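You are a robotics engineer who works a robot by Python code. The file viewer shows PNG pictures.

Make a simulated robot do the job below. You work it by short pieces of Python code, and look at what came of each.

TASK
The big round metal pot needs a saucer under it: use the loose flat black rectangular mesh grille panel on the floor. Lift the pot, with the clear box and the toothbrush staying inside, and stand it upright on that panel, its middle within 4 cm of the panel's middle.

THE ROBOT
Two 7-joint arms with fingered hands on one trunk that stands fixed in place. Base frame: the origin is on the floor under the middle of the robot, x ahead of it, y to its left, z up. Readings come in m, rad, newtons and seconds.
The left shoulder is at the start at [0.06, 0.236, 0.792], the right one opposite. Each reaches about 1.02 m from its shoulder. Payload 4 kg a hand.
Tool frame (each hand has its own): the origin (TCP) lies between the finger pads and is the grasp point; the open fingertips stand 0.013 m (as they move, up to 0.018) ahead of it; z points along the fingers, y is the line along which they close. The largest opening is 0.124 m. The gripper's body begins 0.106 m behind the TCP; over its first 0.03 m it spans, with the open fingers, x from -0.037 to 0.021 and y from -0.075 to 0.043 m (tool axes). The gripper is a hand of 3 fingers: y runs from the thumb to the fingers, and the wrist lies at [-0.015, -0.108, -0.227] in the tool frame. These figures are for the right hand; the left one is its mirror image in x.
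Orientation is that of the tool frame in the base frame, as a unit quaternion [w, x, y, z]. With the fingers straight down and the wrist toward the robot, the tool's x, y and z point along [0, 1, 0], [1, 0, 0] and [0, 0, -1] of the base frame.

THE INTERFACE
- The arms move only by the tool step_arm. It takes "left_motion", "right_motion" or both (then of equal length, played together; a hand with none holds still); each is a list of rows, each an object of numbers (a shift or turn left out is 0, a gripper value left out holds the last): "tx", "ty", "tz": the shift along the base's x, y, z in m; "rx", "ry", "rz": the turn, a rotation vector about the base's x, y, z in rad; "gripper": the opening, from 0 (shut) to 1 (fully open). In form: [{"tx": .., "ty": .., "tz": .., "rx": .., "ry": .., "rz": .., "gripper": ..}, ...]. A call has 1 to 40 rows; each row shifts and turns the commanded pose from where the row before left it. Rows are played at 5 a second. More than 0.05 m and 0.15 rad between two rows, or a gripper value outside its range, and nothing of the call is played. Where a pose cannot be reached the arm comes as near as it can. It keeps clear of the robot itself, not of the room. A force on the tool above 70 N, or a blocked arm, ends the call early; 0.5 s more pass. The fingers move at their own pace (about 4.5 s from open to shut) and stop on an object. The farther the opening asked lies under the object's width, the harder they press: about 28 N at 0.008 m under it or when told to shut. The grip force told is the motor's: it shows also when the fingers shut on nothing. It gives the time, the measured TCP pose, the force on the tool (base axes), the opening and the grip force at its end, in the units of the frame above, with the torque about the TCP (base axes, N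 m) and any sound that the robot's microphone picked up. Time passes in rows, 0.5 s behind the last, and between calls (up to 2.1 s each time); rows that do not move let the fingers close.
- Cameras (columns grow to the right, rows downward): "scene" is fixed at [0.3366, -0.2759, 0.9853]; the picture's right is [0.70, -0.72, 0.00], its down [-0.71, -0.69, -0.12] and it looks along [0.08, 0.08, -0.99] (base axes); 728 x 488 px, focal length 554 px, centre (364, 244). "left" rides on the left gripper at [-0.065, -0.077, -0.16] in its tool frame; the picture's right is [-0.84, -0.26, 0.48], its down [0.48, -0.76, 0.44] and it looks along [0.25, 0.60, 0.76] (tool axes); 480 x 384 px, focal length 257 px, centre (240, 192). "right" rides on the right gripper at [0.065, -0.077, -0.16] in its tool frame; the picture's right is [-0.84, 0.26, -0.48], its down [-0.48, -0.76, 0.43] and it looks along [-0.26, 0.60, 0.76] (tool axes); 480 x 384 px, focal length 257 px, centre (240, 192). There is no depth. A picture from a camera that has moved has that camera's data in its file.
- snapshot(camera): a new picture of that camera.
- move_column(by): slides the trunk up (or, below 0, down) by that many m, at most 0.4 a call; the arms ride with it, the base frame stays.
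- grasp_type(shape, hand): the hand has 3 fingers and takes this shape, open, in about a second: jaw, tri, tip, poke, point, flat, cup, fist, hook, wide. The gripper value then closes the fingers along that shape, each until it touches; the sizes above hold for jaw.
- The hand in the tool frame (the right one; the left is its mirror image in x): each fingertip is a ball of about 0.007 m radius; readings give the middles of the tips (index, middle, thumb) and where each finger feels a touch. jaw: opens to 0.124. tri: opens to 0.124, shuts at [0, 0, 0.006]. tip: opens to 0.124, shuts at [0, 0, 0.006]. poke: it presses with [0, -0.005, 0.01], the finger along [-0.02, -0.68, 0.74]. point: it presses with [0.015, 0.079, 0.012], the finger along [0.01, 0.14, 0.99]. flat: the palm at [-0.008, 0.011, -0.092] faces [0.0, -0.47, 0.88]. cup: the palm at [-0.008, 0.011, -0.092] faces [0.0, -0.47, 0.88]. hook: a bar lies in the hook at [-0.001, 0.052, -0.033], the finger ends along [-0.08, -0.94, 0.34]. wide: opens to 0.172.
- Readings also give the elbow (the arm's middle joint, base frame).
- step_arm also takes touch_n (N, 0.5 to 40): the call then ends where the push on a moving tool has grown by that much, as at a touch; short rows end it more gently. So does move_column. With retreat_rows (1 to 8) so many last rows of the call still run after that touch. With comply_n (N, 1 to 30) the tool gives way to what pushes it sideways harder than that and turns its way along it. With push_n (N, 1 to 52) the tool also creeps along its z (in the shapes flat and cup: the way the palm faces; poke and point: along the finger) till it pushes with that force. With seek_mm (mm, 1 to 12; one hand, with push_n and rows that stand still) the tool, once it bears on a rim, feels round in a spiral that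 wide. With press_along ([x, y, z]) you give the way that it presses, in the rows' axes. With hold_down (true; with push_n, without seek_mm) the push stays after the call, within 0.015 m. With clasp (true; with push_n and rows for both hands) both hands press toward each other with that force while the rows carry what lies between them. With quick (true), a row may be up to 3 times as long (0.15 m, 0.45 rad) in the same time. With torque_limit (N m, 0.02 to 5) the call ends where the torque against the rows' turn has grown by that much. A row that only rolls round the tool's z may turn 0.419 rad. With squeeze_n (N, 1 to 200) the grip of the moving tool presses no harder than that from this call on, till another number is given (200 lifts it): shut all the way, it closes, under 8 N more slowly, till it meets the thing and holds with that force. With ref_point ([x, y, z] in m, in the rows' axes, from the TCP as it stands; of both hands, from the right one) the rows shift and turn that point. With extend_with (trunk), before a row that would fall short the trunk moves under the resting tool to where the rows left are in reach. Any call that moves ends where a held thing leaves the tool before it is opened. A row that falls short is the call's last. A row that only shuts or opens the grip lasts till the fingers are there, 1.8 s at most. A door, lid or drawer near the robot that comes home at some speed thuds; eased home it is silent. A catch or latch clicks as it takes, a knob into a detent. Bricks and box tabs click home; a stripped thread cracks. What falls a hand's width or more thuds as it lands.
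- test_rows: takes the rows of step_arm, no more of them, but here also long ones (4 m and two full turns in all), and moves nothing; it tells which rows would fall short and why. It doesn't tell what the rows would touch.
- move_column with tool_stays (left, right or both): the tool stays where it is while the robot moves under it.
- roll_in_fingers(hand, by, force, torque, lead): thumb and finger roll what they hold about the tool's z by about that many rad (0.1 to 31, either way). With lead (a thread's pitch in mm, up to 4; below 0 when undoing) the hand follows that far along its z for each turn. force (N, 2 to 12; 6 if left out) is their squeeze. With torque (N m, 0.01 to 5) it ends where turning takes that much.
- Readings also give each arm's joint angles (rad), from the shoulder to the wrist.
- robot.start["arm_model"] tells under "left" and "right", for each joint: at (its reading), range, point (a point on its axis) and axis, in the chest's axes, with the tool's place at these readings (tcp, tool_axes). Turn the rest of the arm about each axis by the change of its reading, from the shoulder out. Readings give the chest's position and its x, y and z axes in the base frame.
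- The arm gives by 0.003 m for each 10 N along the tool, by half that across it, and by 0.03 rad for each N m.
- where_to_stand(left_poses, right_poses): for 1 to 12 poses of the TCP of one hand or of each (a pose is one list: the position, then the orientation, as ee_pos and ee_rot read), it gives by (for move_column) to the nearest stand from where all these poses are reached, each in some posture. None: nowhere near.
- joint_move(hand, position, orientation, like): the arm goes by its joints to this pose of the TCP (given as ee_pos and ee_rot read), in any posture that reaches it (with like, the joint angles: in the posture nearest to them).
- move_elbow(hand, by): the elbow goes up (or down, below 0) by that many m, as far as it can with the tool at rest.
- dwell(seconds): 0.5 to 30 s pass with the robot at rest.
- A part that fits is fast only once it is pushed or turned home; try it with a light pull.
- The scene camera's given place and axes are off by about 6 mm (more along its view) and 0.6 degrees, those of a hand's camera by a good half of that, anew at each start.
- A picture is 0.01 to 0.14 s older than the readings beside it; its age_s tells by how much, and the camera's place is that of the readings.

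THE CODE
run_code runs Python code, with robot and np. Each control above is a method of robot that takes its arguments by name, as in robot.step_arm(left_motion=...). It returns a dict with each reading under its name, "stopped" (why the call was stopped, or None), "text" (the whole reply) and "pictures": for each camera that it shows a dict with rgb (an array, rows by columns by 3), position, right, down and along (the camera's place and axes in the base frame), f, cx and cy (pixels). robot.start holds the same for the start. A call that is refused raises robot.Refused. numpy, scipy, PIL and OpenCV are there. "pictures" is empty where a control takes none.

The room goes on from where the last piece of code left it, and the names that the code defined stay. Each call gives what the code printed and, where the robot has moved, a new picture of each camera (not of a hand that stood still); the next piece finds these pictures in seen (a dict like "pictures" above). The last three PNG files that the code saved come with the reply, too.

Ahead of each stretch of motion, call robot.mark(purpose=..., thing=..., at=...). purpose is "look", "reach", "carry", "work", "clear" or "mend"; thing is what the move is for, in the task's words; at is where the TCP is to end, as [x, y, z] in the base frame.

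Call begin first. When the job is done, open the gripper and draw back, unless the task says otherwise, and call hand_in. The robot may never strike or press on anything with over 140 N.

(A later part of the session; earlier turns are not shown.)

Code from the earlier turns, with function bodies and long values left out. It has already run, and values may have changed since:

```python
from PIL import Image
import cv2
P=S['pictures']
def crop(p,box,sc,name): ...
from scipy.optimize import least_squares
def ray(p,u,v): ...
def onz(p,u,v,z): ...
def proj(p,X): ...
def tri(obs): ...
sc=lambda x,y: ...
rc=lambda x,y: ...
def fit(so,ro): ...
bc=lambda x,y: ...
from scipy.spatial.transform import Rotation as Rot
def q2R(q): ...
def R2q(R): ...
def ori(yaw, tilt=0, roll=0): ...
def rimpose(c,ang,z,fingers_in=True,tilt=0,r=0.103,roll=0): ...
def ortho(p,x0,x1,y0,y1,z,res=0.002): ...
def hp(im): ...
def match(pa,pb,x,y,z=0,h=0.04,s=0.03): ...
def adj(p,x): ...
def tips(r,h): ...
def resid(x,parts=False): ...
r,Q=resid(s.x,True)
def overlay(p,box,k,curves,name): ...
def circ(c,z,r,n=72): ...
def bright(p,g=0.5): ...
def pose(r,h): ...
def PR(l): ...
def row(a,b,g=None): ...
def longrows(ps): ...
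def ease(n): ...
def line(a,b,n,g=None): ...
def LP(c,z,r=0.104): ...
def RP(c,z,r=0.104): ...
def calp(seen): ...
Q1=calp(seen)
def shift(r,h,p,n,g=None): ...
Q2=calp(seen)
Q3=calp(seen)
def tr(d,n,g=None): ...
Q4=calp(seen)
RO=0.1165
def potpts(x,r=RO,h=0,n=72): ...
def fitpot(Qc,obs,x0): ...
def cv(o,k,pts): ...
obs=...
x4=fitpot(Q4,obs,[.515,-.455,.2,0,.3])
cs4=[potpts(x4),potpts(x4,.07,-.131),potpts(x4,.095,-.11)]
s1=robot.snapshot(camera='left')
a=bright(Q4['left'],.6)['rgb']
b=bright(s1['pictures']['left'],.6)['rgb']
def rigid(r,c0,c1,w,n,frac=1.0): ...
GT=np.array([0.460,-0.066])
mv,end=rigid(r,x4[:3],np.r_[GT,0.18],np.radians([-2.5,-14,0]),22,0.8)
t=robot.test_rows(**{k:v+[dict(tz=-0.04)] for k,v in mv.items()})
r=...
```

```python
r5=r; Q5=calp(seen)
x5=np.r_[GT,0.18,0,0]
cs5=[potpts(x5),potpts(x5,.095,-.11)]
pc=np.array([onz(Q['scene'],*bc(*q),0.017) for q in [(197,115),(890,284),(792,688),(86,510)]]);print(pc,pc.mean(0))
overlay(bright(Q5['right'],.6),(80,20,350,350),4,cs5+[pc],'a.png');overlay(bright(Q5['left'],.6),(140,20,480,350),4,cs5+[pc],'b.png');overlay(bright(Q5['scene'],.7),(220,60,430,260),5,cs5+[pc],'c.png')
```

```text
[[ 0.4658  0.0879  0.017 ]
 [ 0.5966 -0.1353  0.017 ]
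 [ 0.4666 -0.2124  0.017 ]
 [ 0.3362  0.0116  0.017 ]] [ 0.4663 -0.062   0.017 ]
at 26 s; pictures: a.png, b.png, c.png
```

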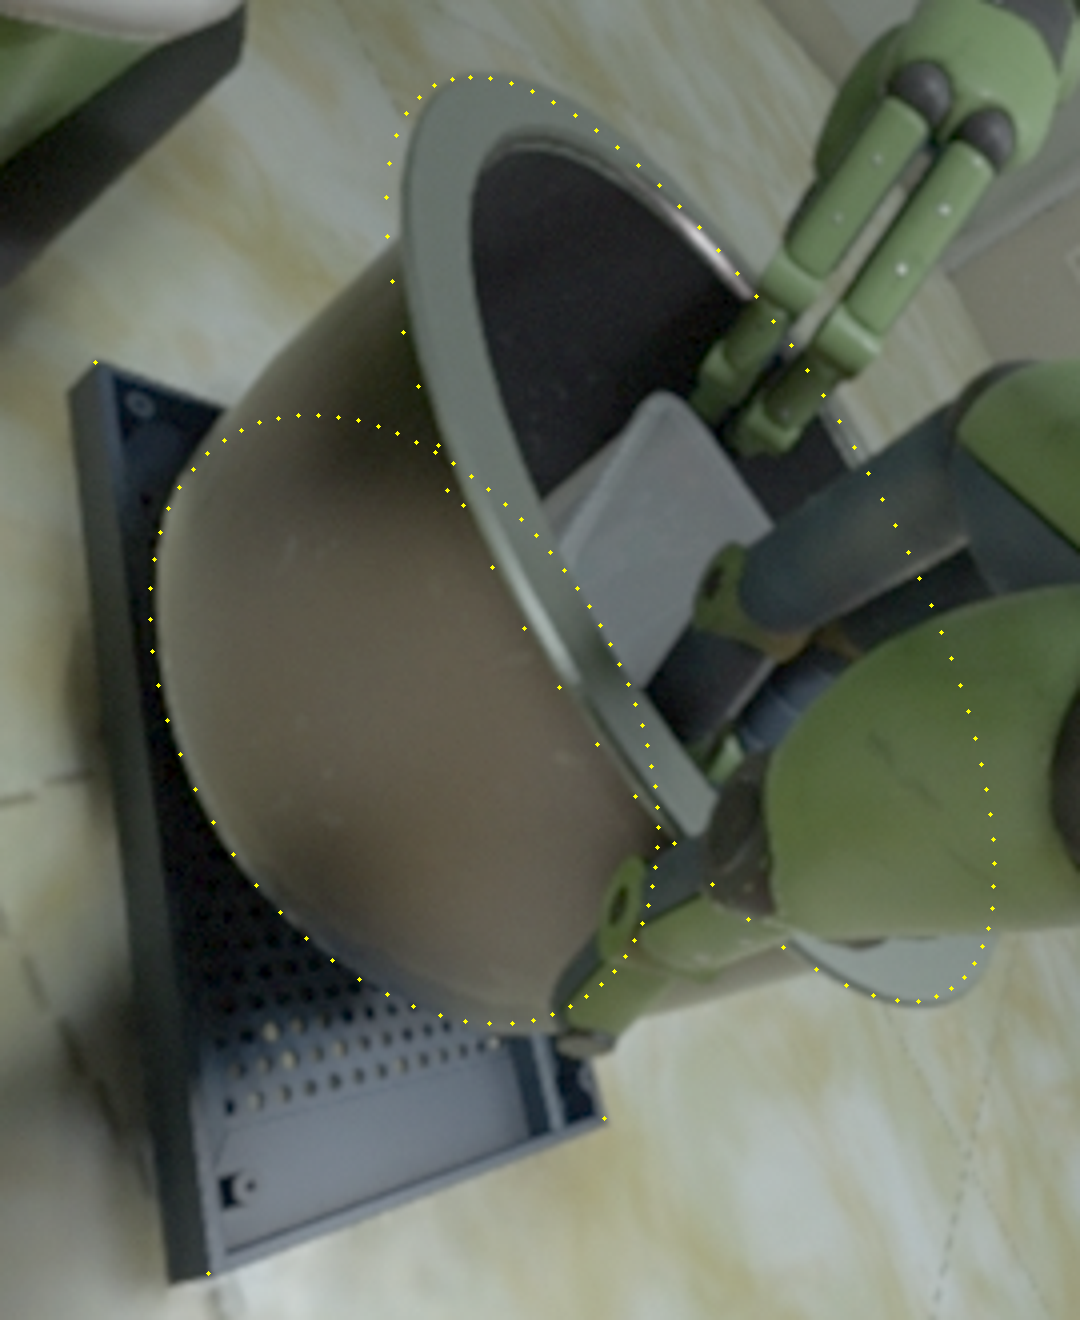

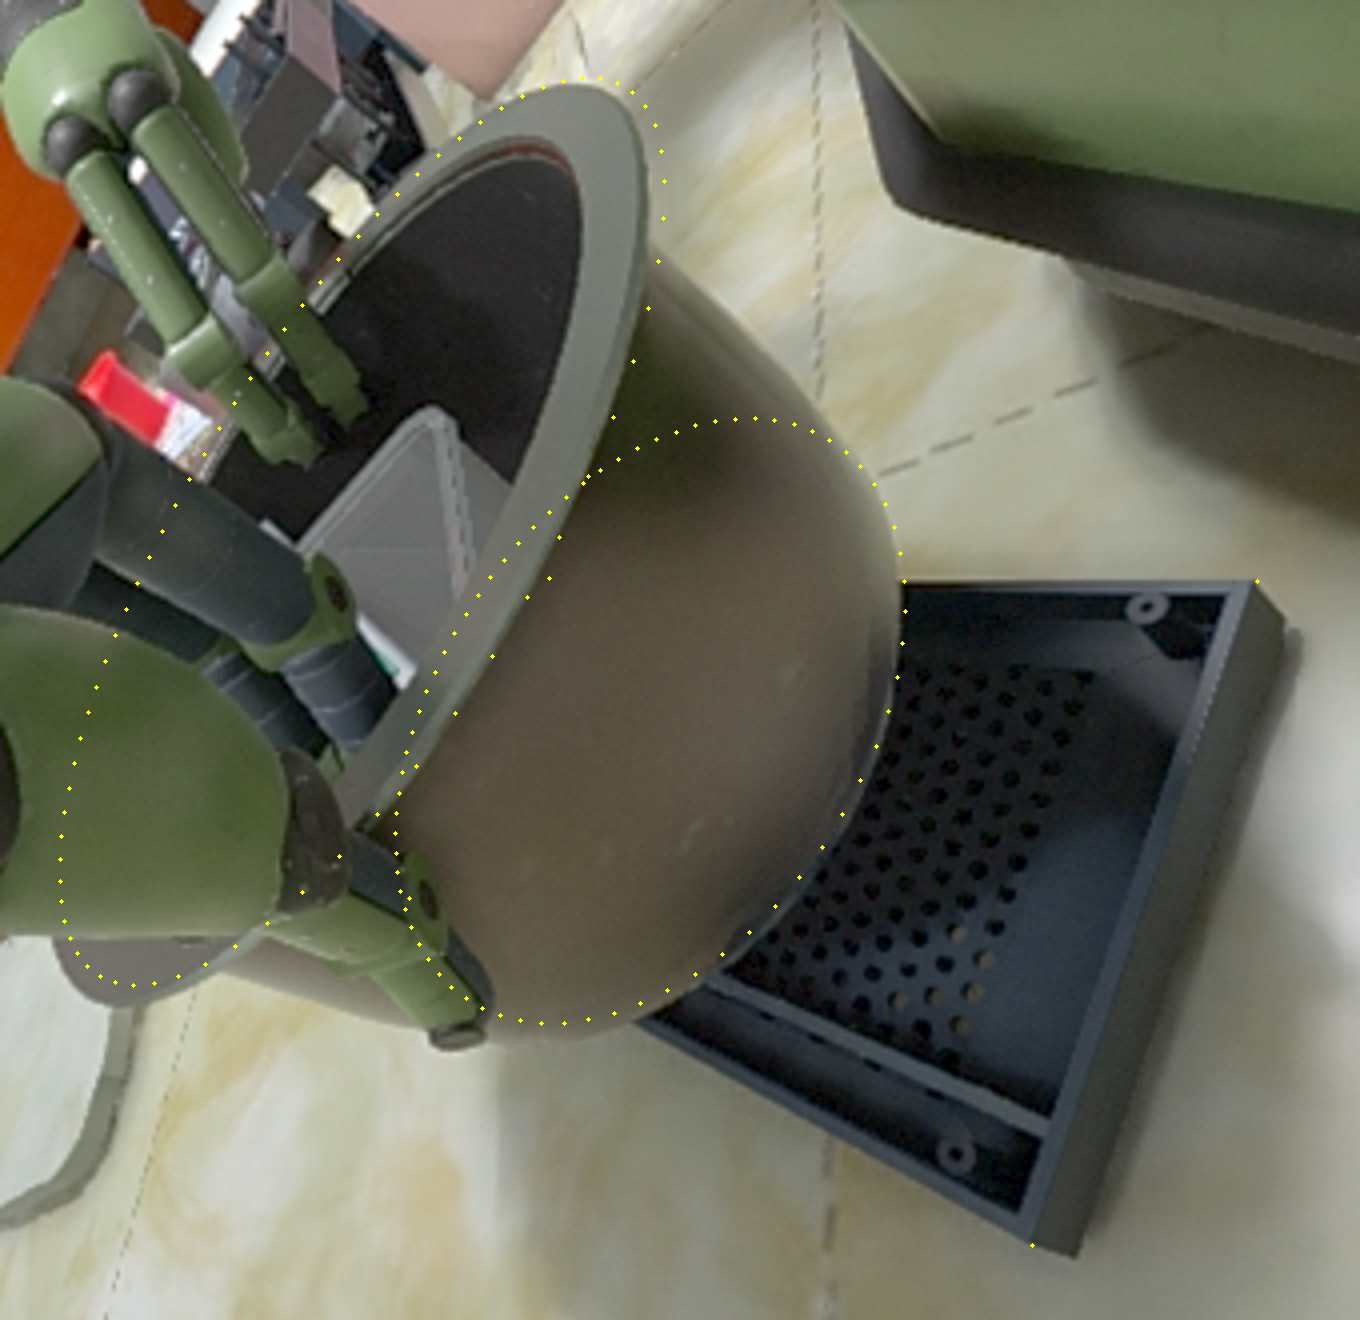

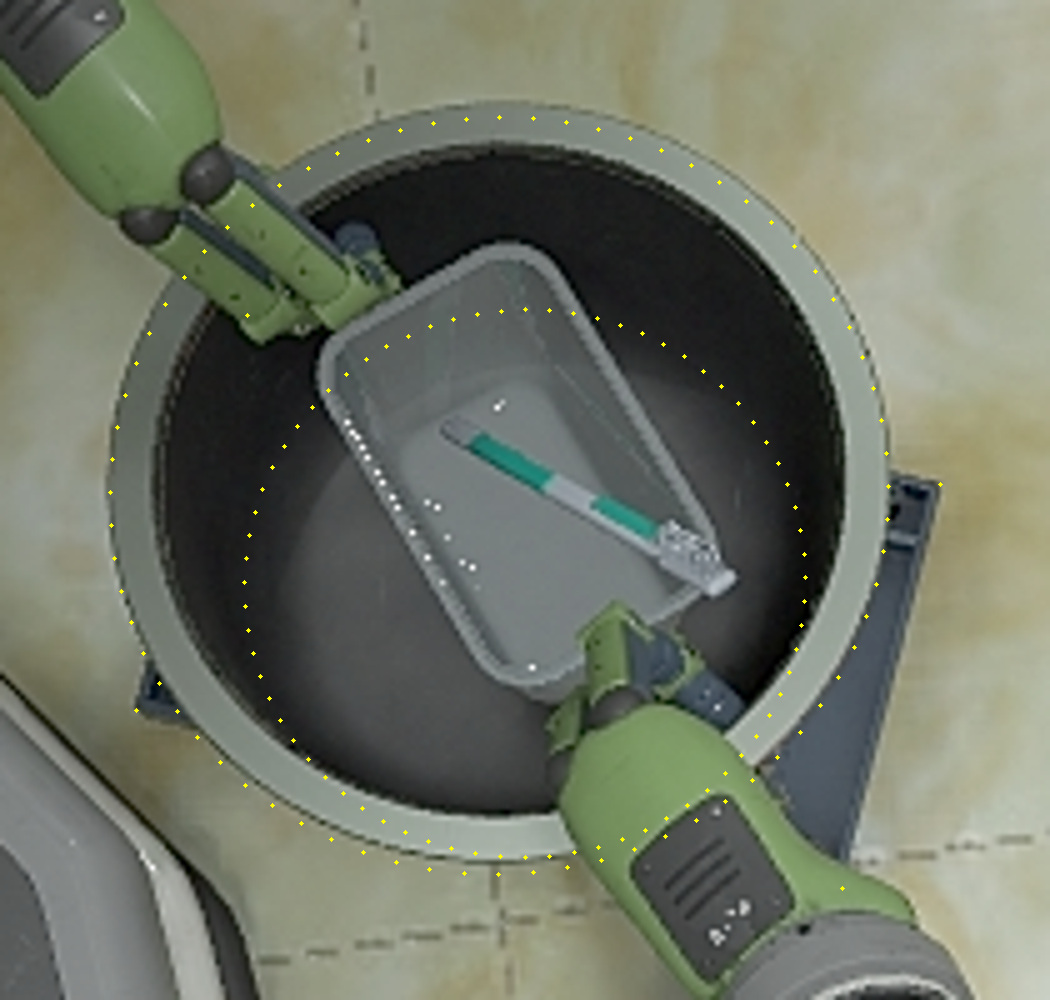

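```python
obs={'right':cv((80,20),4,[(485,72),(420,115),(404,220),(430,390),(530,610),(670,820),(600,128),(700,222),(925,1006),(988,955)]),
     'left':cv((140,20),4,[(570,83),(635,125),(645,210),(610,390),(520,590),(372,815),(450,135),(360,220),(130,1005),(58,950)]),
     'scene':cv((220,60),5,[(500,100),(700,152),(840,290),(890,480),(830,670),(500,860),(300,805),(160,660),(110,480),(150,320),(330,138)])}
x5=fitpot(Q5,obs,x5)
assert np.abs(np.degrees(x5[3:])).max()<5
GT=np.array([0.459,-0.066])
mv,end=rigid(r,x5[:3],np.r_[GT,0.16],[-x5[3],-x5[4],0],4)
mv={k:v+[dict(tz=-0.003)]*8 for k,v in mv.items()}
robot.mark(purpose='carry',thing='big round metal pot',at=[float(v) for v in end-[0,0,0.012]])
r=robot.step_arm(**mv,touch_n=4); print(r['text'])
```

```text
pot [ 0.4628 -0.0645  0.1814] tilt deg [0.3119 0.0891] [ 2.2  1.6  0.7  2.2  0.6  0.2 -0.4 -0.8  1.8  0.5  0.7 -0.6 -1.2  0.   0.   0.5  2.3  2.3  1.9  0.2  1.2  0.8  0.4 -0.3 -1.7 -0.7 -1.  -0.9  0.4
  0.4  1.4]
clock: 29.1
left_ee_pos: [0.4745, 0.0433, 0.12]
left_ee_rot: [0.143, 0.973, -0.088, 0.156]
left_wrist_force: [1.4, 4.6, -2.5]
left_ft_torque: [-0.89, 0.12, -0.35]
left_gripper_width: 0.0141
left_grasp_force: 27.8
left_shape: jaw
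left_fingertips: [[-0.0077, 0.0136, 0.0053], [0.0076, 0.0155, 0.0059], [-0.001, -0.0097, 0.0094]]
left_touch: [[-0.008, 0.0105, 0.0035], [0.0093, 0.0108, 0.0049], [-0.003, 0.0014, -0.0309]]
left_joint angles: [0.918, 1.656, 0.639, 1.806, -1.058, 0.197, -1.644]
left_elbow: [0.3167, 0.4953, 0.5135]
right_ee_pos: [0.444, -0.1763, 0.1242]
right_ee_rot: [0.173, 0.047, 0.978, 0.103]
right_wrist_force: [-1.5, -3.8, -3.3]
right_ft_torque: [0.77, -0.06, 0.45]
right_gripper_width: 0.0169
right_grasp_force: 28.5
right_shape: jaw
right_fingertips: [[0.0079, 0.015, 0.0049], [-0.0089, 0.0164, 0.0058], [-0.0009, -0.0111, 0.0089]]
right_touch: [[0.0083, 0.0104, 0.0041], [-0.01, 0.0131, 0.0053], [0.0029, 0.0011, -0.0262]]
right_joint angles: [1.189, 1.494, 0.567, 1.984, -1.957, 0.03, -0.747]
right_elbow: [0.2304, -0.5745, 0.5506]
left joints allow a turn about the tool's z of: [3.665, -0.873]
right joints allow a turn about the tool's z of: [0.698, -3.84]
trunk travel left (down, up): [-0.041, 0.549]
chest position: [0.0012, -0.0009, 0.6759]
chest axes: [[1.0, -0.0002, -0.0019], [0.0002, 1.0, 0.0004], [0.0019, -0.0004, 1.0]]
stopped in row 11 (right hand): the force on the tool changed by as much as was asked; the commanded pose now lies on the row's line, as far along as the tool got
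at 29 s; pictures: scene, right, left
```

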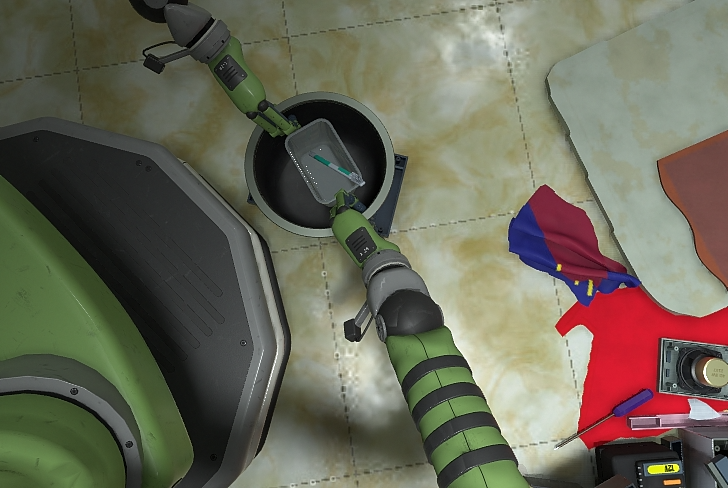

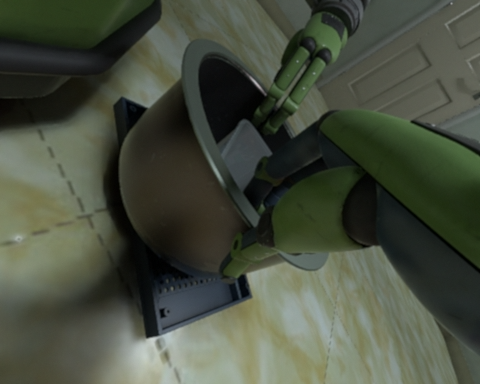

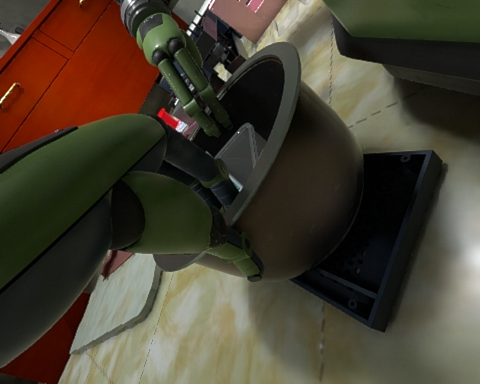

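```python
m=[dict(tz=-0.001),dict(tz=-0.001)]
r=robot.step_arm(left_motion=m,right_motion=m); print(r['text'])
```

```text
clock: 32.0
left_ee_pos: [0.4753, 0.0437, 0.12]
left_ee_rot: [0.135, 0.974, -0.09, 0.157]
left_wrist_force: [1.5, 5.7, -1.3]
left_ft_torque: [-1.01, 0.16, -0.4]
left_gripper_width: 0.0139
left_grasp_force: 27.8
left_shape: jaw
left_fingertips: [[-0.0071, 0.0141, 0.0056], [0.0076, 0.0155, 0.0059], [-0.0001, -0.0103, 0.0075]]
left_touch: [[-0.0065, 0.0109, 0.0041], [0.0085, 0.0111, 0.0052], [-0.002, 0.0011, -0.0296]]
left_joint angles: [0.89, 1.639, 0.618, 1.81, -1.065, 0.169, -1.618]
left_elbow: [0.3248, 0.489, 0.5198]
right_ee_pos: [0.4443, -0.1766, 0.1238]
right_ee_rot: [0.172, 0.045, 0.979, 0.099]
right_wrist_force: [-0.1, -5.8, 0.6]
right_ft_torque: [0.88, -0.04, 0.49]
right_gripper_width: 0.0169
right_grasp_force: 28.1
right_shape: jaw
right_fingertips: [[0.0079, 0.015, 0.0049], [-0.0089, 0.0164, 0.0058], [0.0002, -0.0112, 0.0089]]
right_touch: [[0.0086, 0.0112, 0.0033], [-0.0095, 0.0133, 0.005], [0.0029, 0.0014, -0.0272]]
right_joint angles: [1.194, 1.497, 0.576, 1.984, -1.958, 0.049, -0.75]
right_elbow: [0.2276, -0.5761, 0.5475]
left joints allow a turn about the tool's z of: [3.665, -0.873]
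right joints allow a turn about the tool's z of: [0.698, -3.84]
trunk travel left (down, up): [-0.041, 0.549]
chest position: [0.0011, -0.0009, 0.6762]
chest axes: [[1.0, 0.0, -0.0018], [0.0, 1.0, 0.0003], [0.0018, -0.0003, 1.0]]
at 32 s; pictures: scene
```

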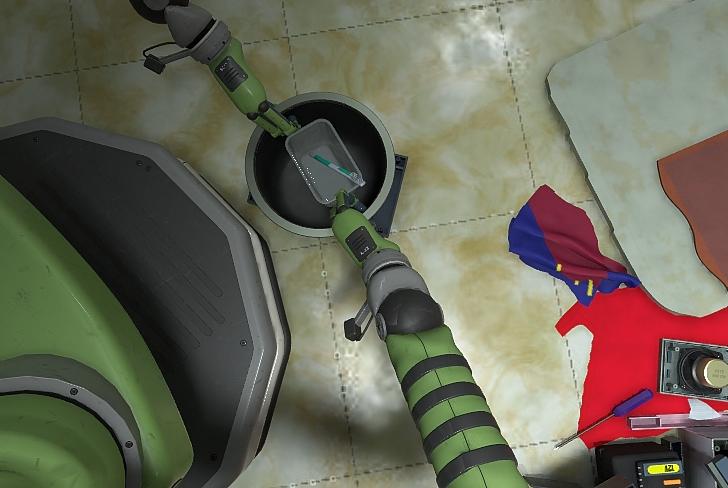

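```python
u=pose(r,'left')[0]-pose(r,'right')[0]; u[2]=0; u/=np.linalg.norm(u)
robot.mark(purpose='clear',thing='big round metal pot',at=[float(v) for v in pose(r,'right')[0]-0.05*u+[0,0,0.14]])
m=[dict(gripper=0.29)]
r=robot.step_arm(left_motion=m,right_motion=m); print(r['text'])
for h in ('left','right'):
    s=robot.snapshot(camera=h); crop(bright(s['pictures'][h],.6),(60,0,480,360),3,h+'.png')
```

```text
clock: 34.0
left_ee_pos: [0.4757, 0.043, 0.1177]
left_ee_rot: [0.121, 0.976, -0.084, 0.157]
left_wrist_force: [0.3, 0.0, 0.0]
left_mean force: [0.45, 1.82, 0.03]
left_ft_torque: [0.0, -0.02, 0.0]
left_gripper_width: 0.0354
left_grasp_force: 0.1
left_shape: jaw
left_fingertips: [[-0.0082, 0.0254, 0.0053], [0.009, 0.0253, 0.0052], [0.0004, -0.0264, 0.0082]]
left_joint angles: [0.824, 1.6, 0.562, 1.82, -1.051, 0.094, -1.569]
left_elbow: [0.3482, 0.4812, 0.54]
right_ee_pos: [0.4459, -0.1776, 0.1208]
right_ee_rot: [0.171, 0.049, 0.98, 0.087]
right_wrist_force: [0.2, 0.1, -0.3]
right_mean force: [0.1, -1.32, 0.35]
right_ft_torque: [-0.02, 0.0, 0.0]
right_gripper_width: 0.0368
right_grasp_force: 0.1
right_shape: jaw
right_fingertips: [[0.0081, 0.0254, 0.0052], [-0.0085, 0.0245, 0.0052], [-0.0003, -0.0263, 0.0085]]
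right_joint angles: [1.237, 1.536, 0.623, 1.99, -2.005, 0.127, -0.737]
right_elbow: [0.2141, -0.5782, 0.5349]
left joints allow a turn about the tool's z of: [3.665, -0.873]
right joints allow a turn about the tool's z of: [0.698, -3.84]
trunk travel left (down, up): [-0.041, 0.549]
chest position: [0.0011, -0.001, 0.6761]
chest axes: [[1.0, 0.0, -0.0018], [0.0, 1.0, 0.0004], [0.0018, -0.0004, 1.0]]
at 34 s; pictures: scene, right, left, left.png, right.png
```

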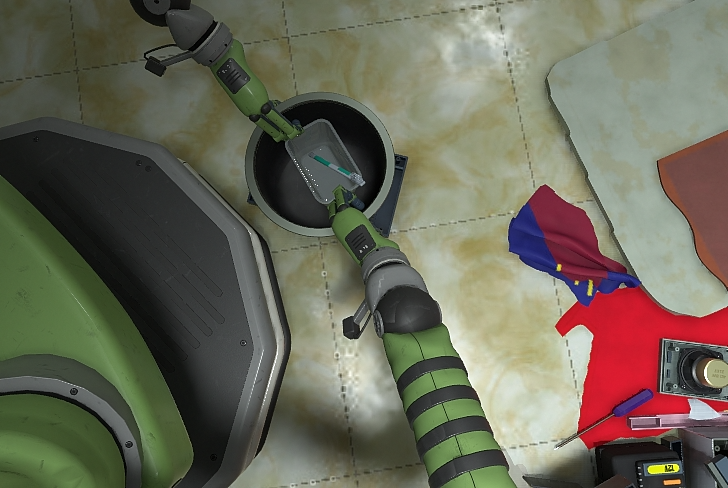

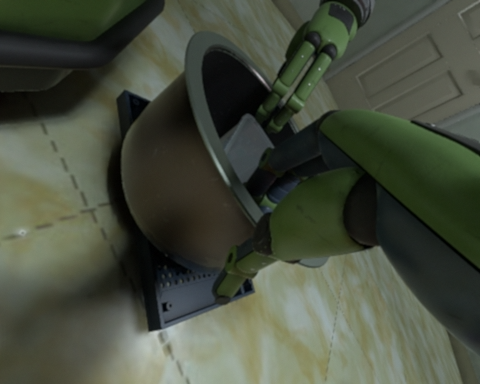

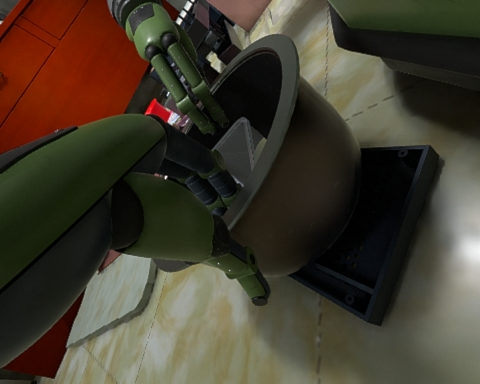

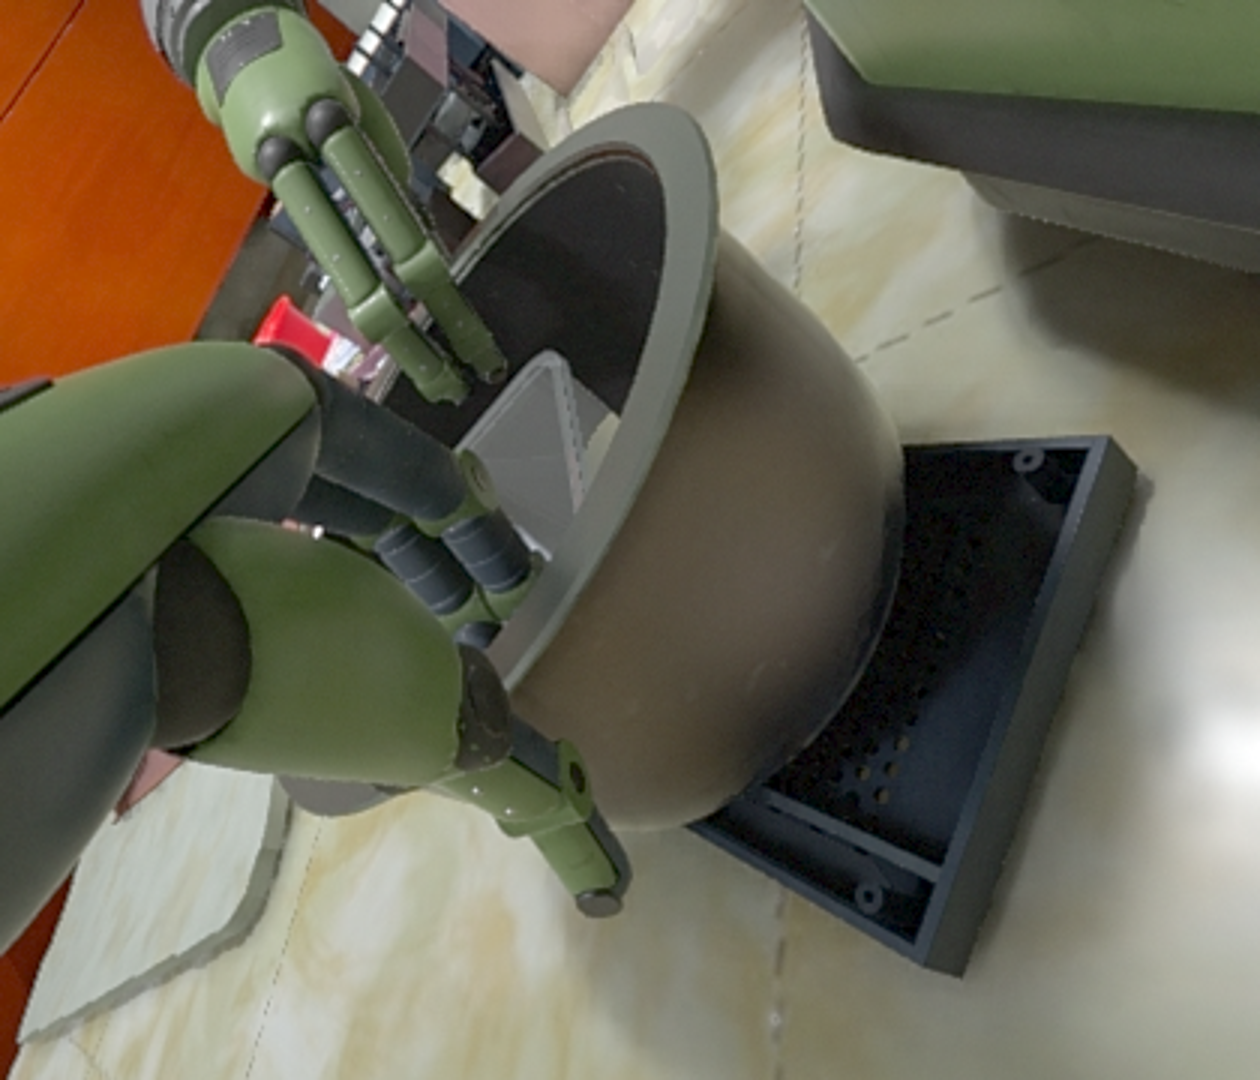

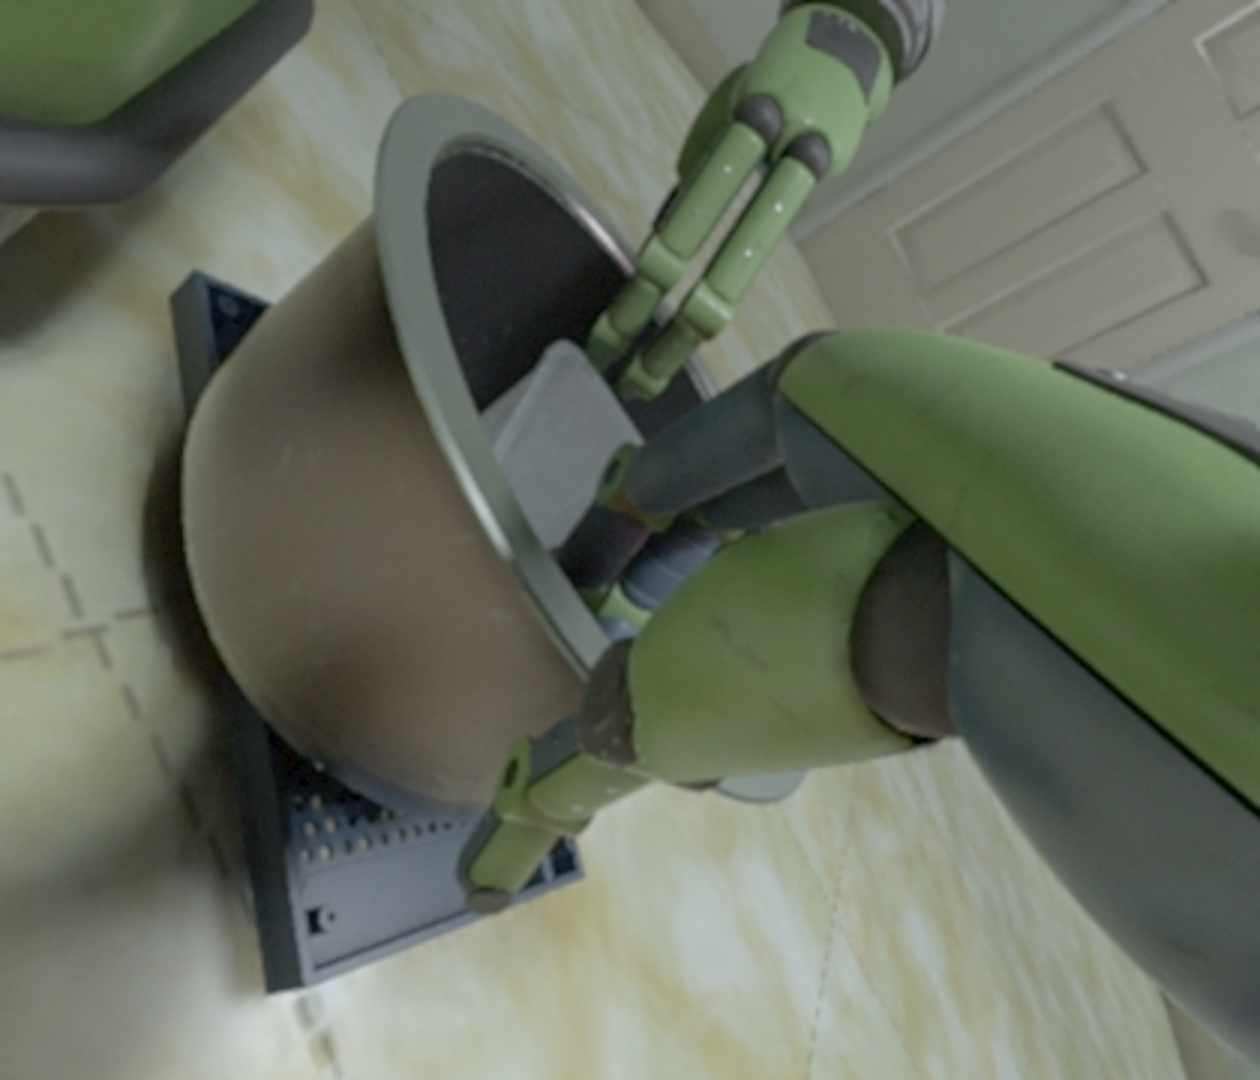

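```python
prof=[(0.002,0.003,None),(0.001,0.008,None),(0,0.013,None),(0,0.016,None),(0,0.018,None),(0.004,0.02,None),(0.01,0.02,1),(0.015,0.017,1),(0.018,0.012,1),(0.018,0.008,1),(0.014,0.004,1),(0.008,0.001,1),(0.003,0,1)]
def wd(sg):
    out=[]
    for o,z,g in prof:
        d=dict(tx=float(sg*o*u[0]),ty=float(sg*o*u[1]),tz=z)
        if g: d['gripper']=g
        out.append(d)
    return out
t=robot.test_rows(left_motion=wd(1),right_motion=wd(-1)); print(t['text'])
if t['text'].startswith('every'):
    robot.mark(purpose='clear',thing='big round metal pot',at=[float(v) for v in pose(r,'right')[0]-0.093*u+[0,0,0.14]])
    r=robot.step_arm(left_motion=wd(1),right_motion=wd(-1)); print(r['text'])
```

```text
every row is in reach
left fingertips at the last pose, as now bent (base frame): [[0.478, 0.111, 0.256], [0.493, 0.109, 0.261], [0.496, 0.158, 0.245]]
right fingertips at the last pose, as now bent (base frame): [[0.428, -0.243, 0.258], [0.444, -0.245, 0.264], [0.433, -0.293, 0.249]]
clock: 37.2
left_ee_pos: [0.488, 0.1356, 0.2579]
left_ee_rot: [0.121, 0.976, -0.083, 0.157]
left_wrist_force: [0.1, 0.4, 0.4]
left_ft_torque: [0.02, -0.02, -0.01]
left_gripper_width: 0.1178
left_grasp_force: 0.0
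left_shape: jaw
left_fingertips: [[-0.0076, 0.069, 0.0048], [0.0085, 0.0697, 0.0044], [-0.0004, -0.0682, 0.0017]]
left_joint angles: [1.038, 1.309, 0.792, 2.058, -0.944, 0.316, -1.587]
left_elbow: [0.2824, 0.5636, 0.6386]
right_ee_pos: [0.4321, -0.2692, 0.2614]
right_ee_rot: [0.172, 0.049, 0.98, 0.086]
right_wrist_force: [-0.5, 0.4, 0.2]
right_ft_torque: [0.02, 0.01, -0.01]
right_gripper_width: 0.1172
right_grasp_force: 0.0
right_shape: jaw
right_fingertips: [[0.0087, 0.0687, 0.0047], [-0.0084, 0.0693, 0.0045], [0.0001, -0.0689, 0.0028]]
right_joint angles: [1.0, 0.929, 0.349, 2.225, -1.932, -0.323, -0.492]
right_elbow: [0.2557, -0.5689, 0.7769]
left joints allow a turn about the tool's z of: [4.014, -6.283]
right joints allow a turn about the tool's z of: [0.175, -4.014]
trunk travel left (down, up): [-0.041, 0.549]
chest position: [0.0004, -0.0002, 0.6787]
chest axes: [[1.0, 0.0001, -0.0017], [-0.0001, 1.0, 0.0002], [0.0017, -0.0002, 1.0]]
at 37 s; pictures: scene, right, left
```

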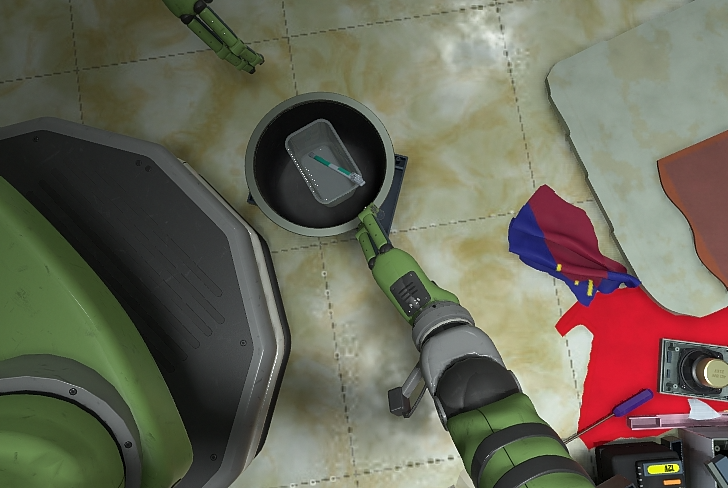

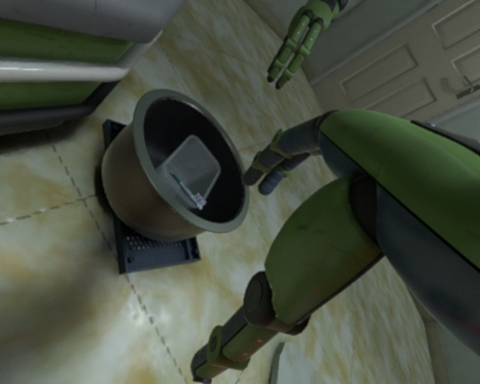

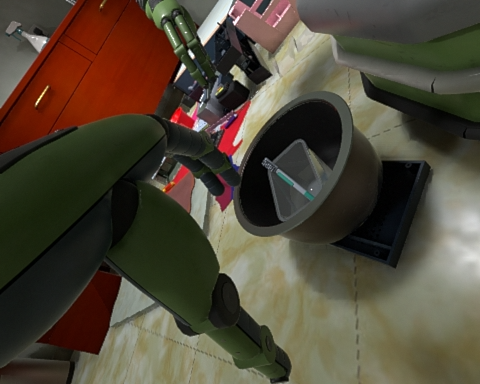

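```python
Q6=calp(seen)
x6=np.r_[GT,0.147,0,0]
cs6=[potpts(x6),pc]
overlay(bright(Q6['right'],.6),(80,70,280,290),4,cs6,'t1.png');overlay(bright(Q6['left'],.6),(220,70,440,290),4,cs6,'t2.png')
Image.fromarray(np.hstack([np.array(Image.open('t1.png')),np.array(Image.open('t2.png'))])).save('a.png')
overlay(bright(Q6['scene'],.7),(220,60,430,260),5,cs6,'b.png')
ims=[np.array(Image.fromarray(q['scene']['rgb']).crop((478,170,728,488)).resize((500,636),Image.BICUBIC)) for q in (Q,Q1,Q6)]
Image.fromarray(np.hstack(ims)).save('c.png')
tp=Q['scene']['rgb'][335:385,655:712]
for q in (Q1,Q2,Q3,Q4,Q5,Q6):
    m=cv2.matchTemplate(q['scene']['rgb'][320:400,640:728].copy(),tp.copy(),cv2.TM_CCOEFF_NORMED); i,j=np.unravel_index(m.argmax(),m.shape); print(j-15,i-15,round(float(m.max()),2))
print(np.linalg.norm(GT-pc.mean(0)[:2]))
```

```text
0 0 1.0
0 0 0.98
1 0 0.85
2 0 0.9
5 1 0.89
6 4 0.85
0.008299000834571767
at 37 s; pictures: a.png, b.png, c.png
```

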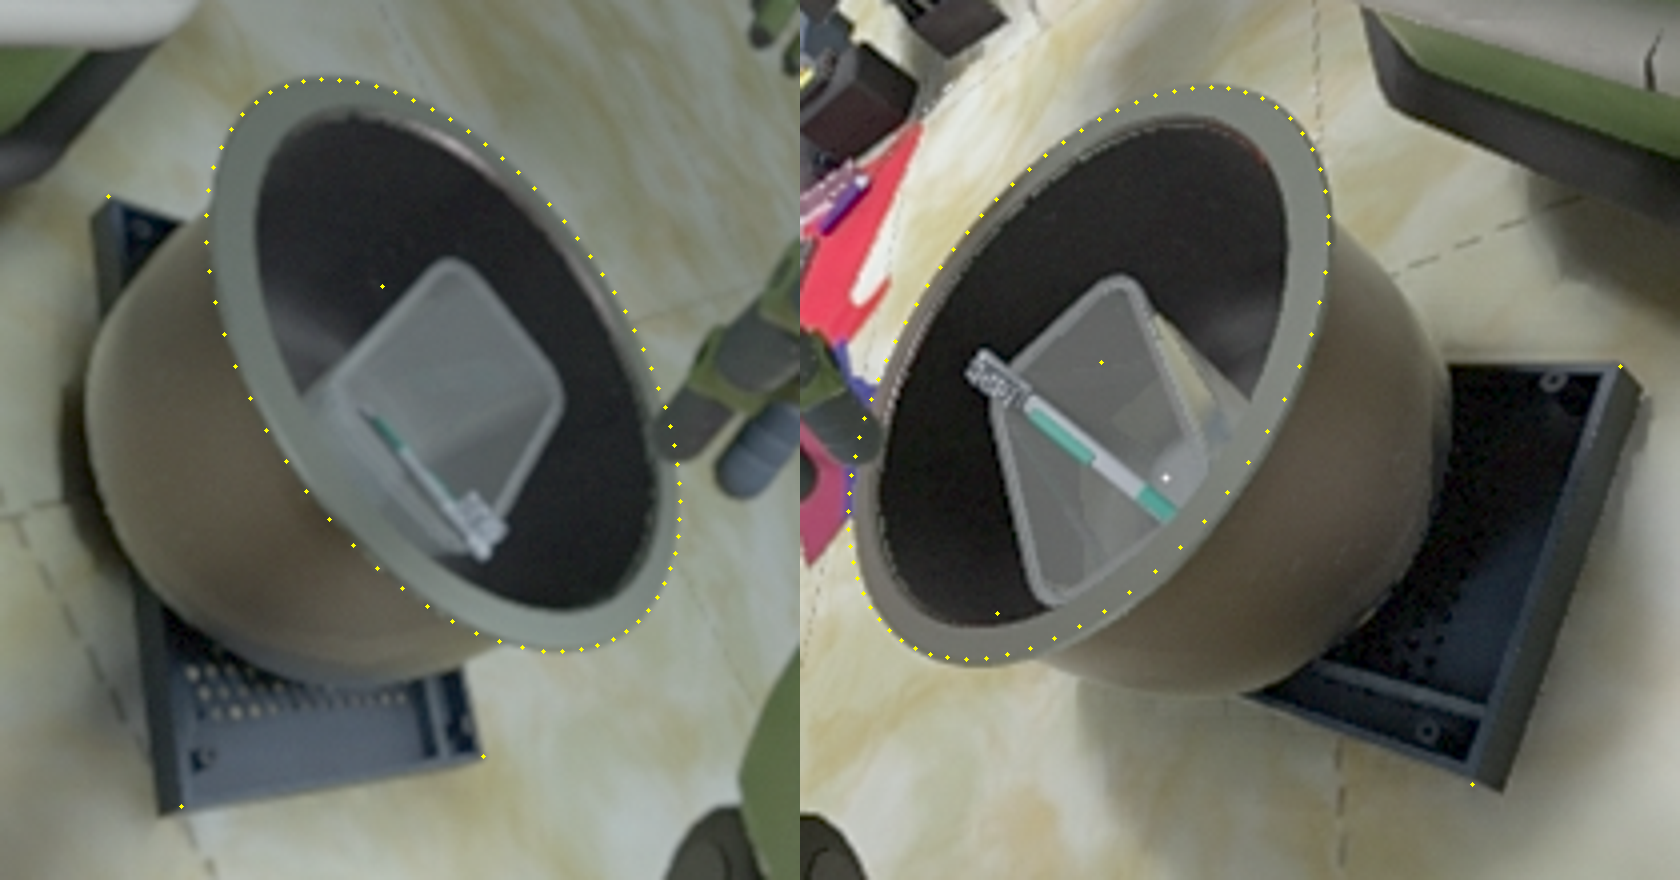

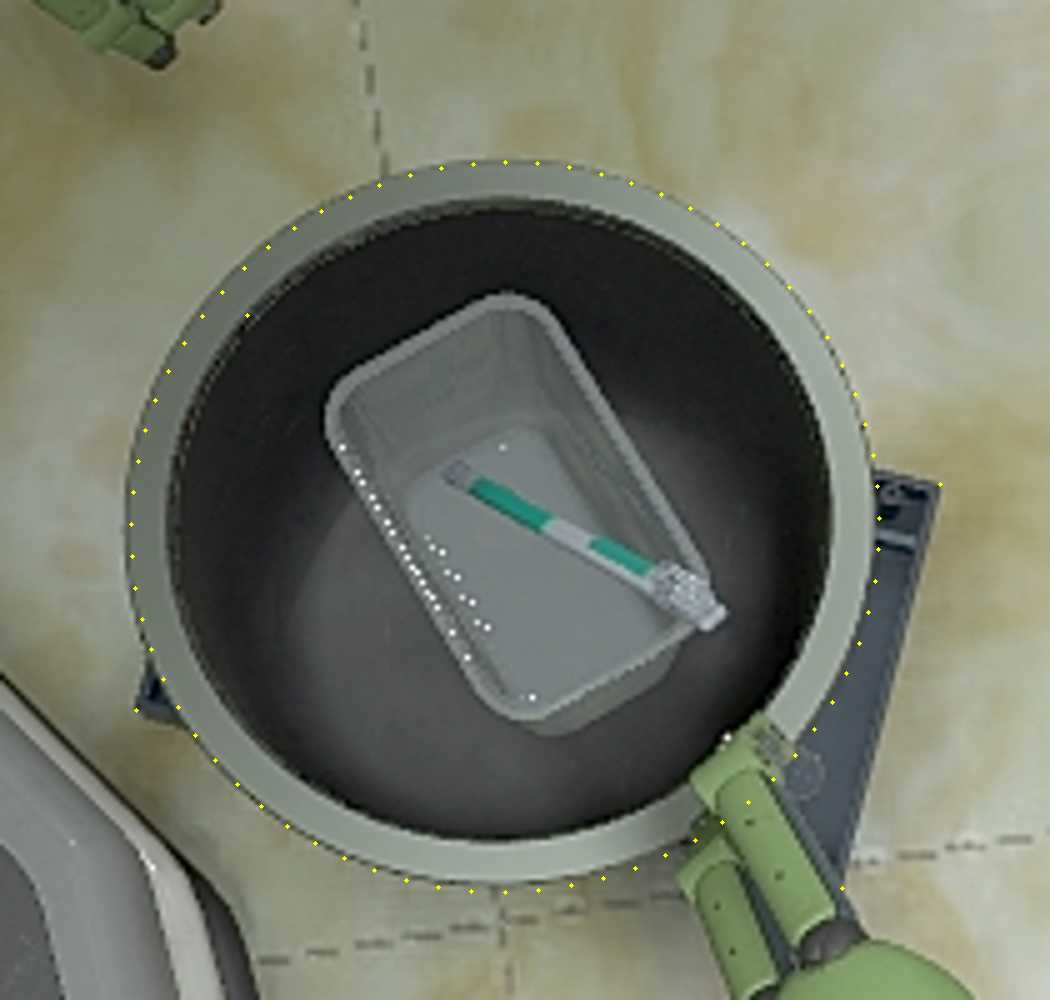

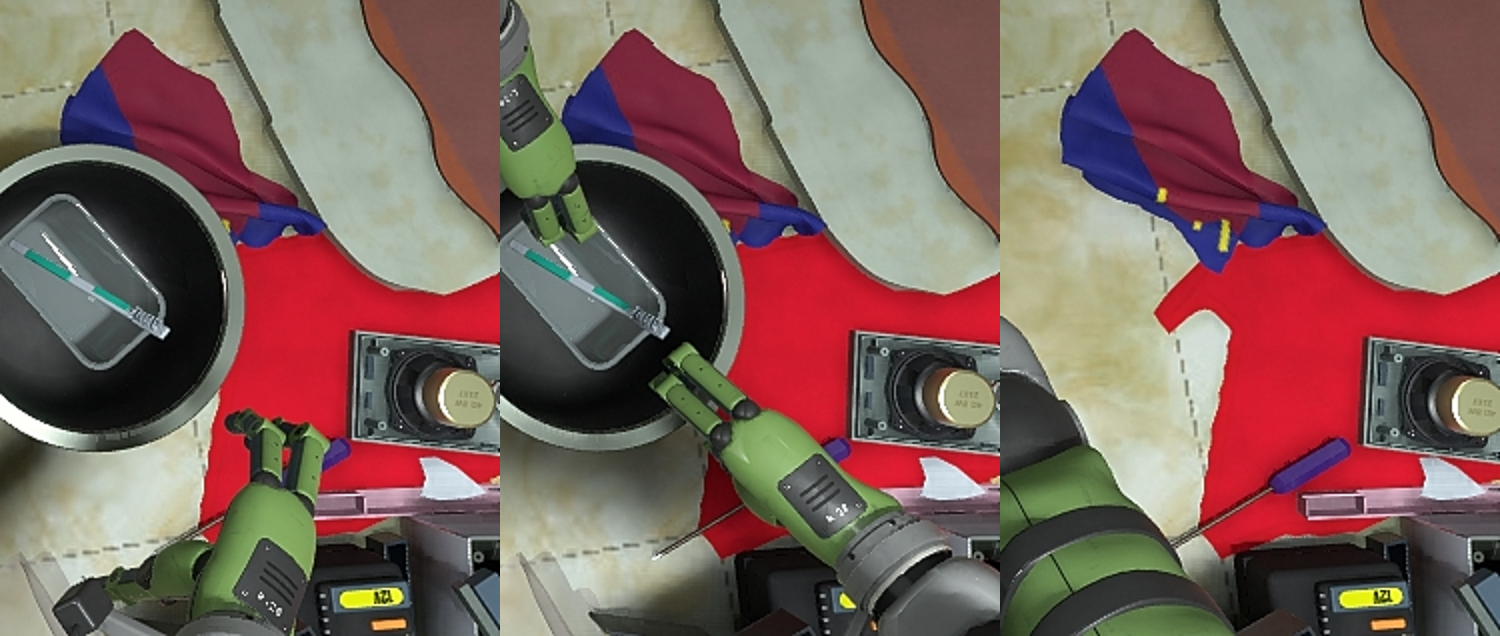

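Request:
hand_in()

```text
Handed in.
```

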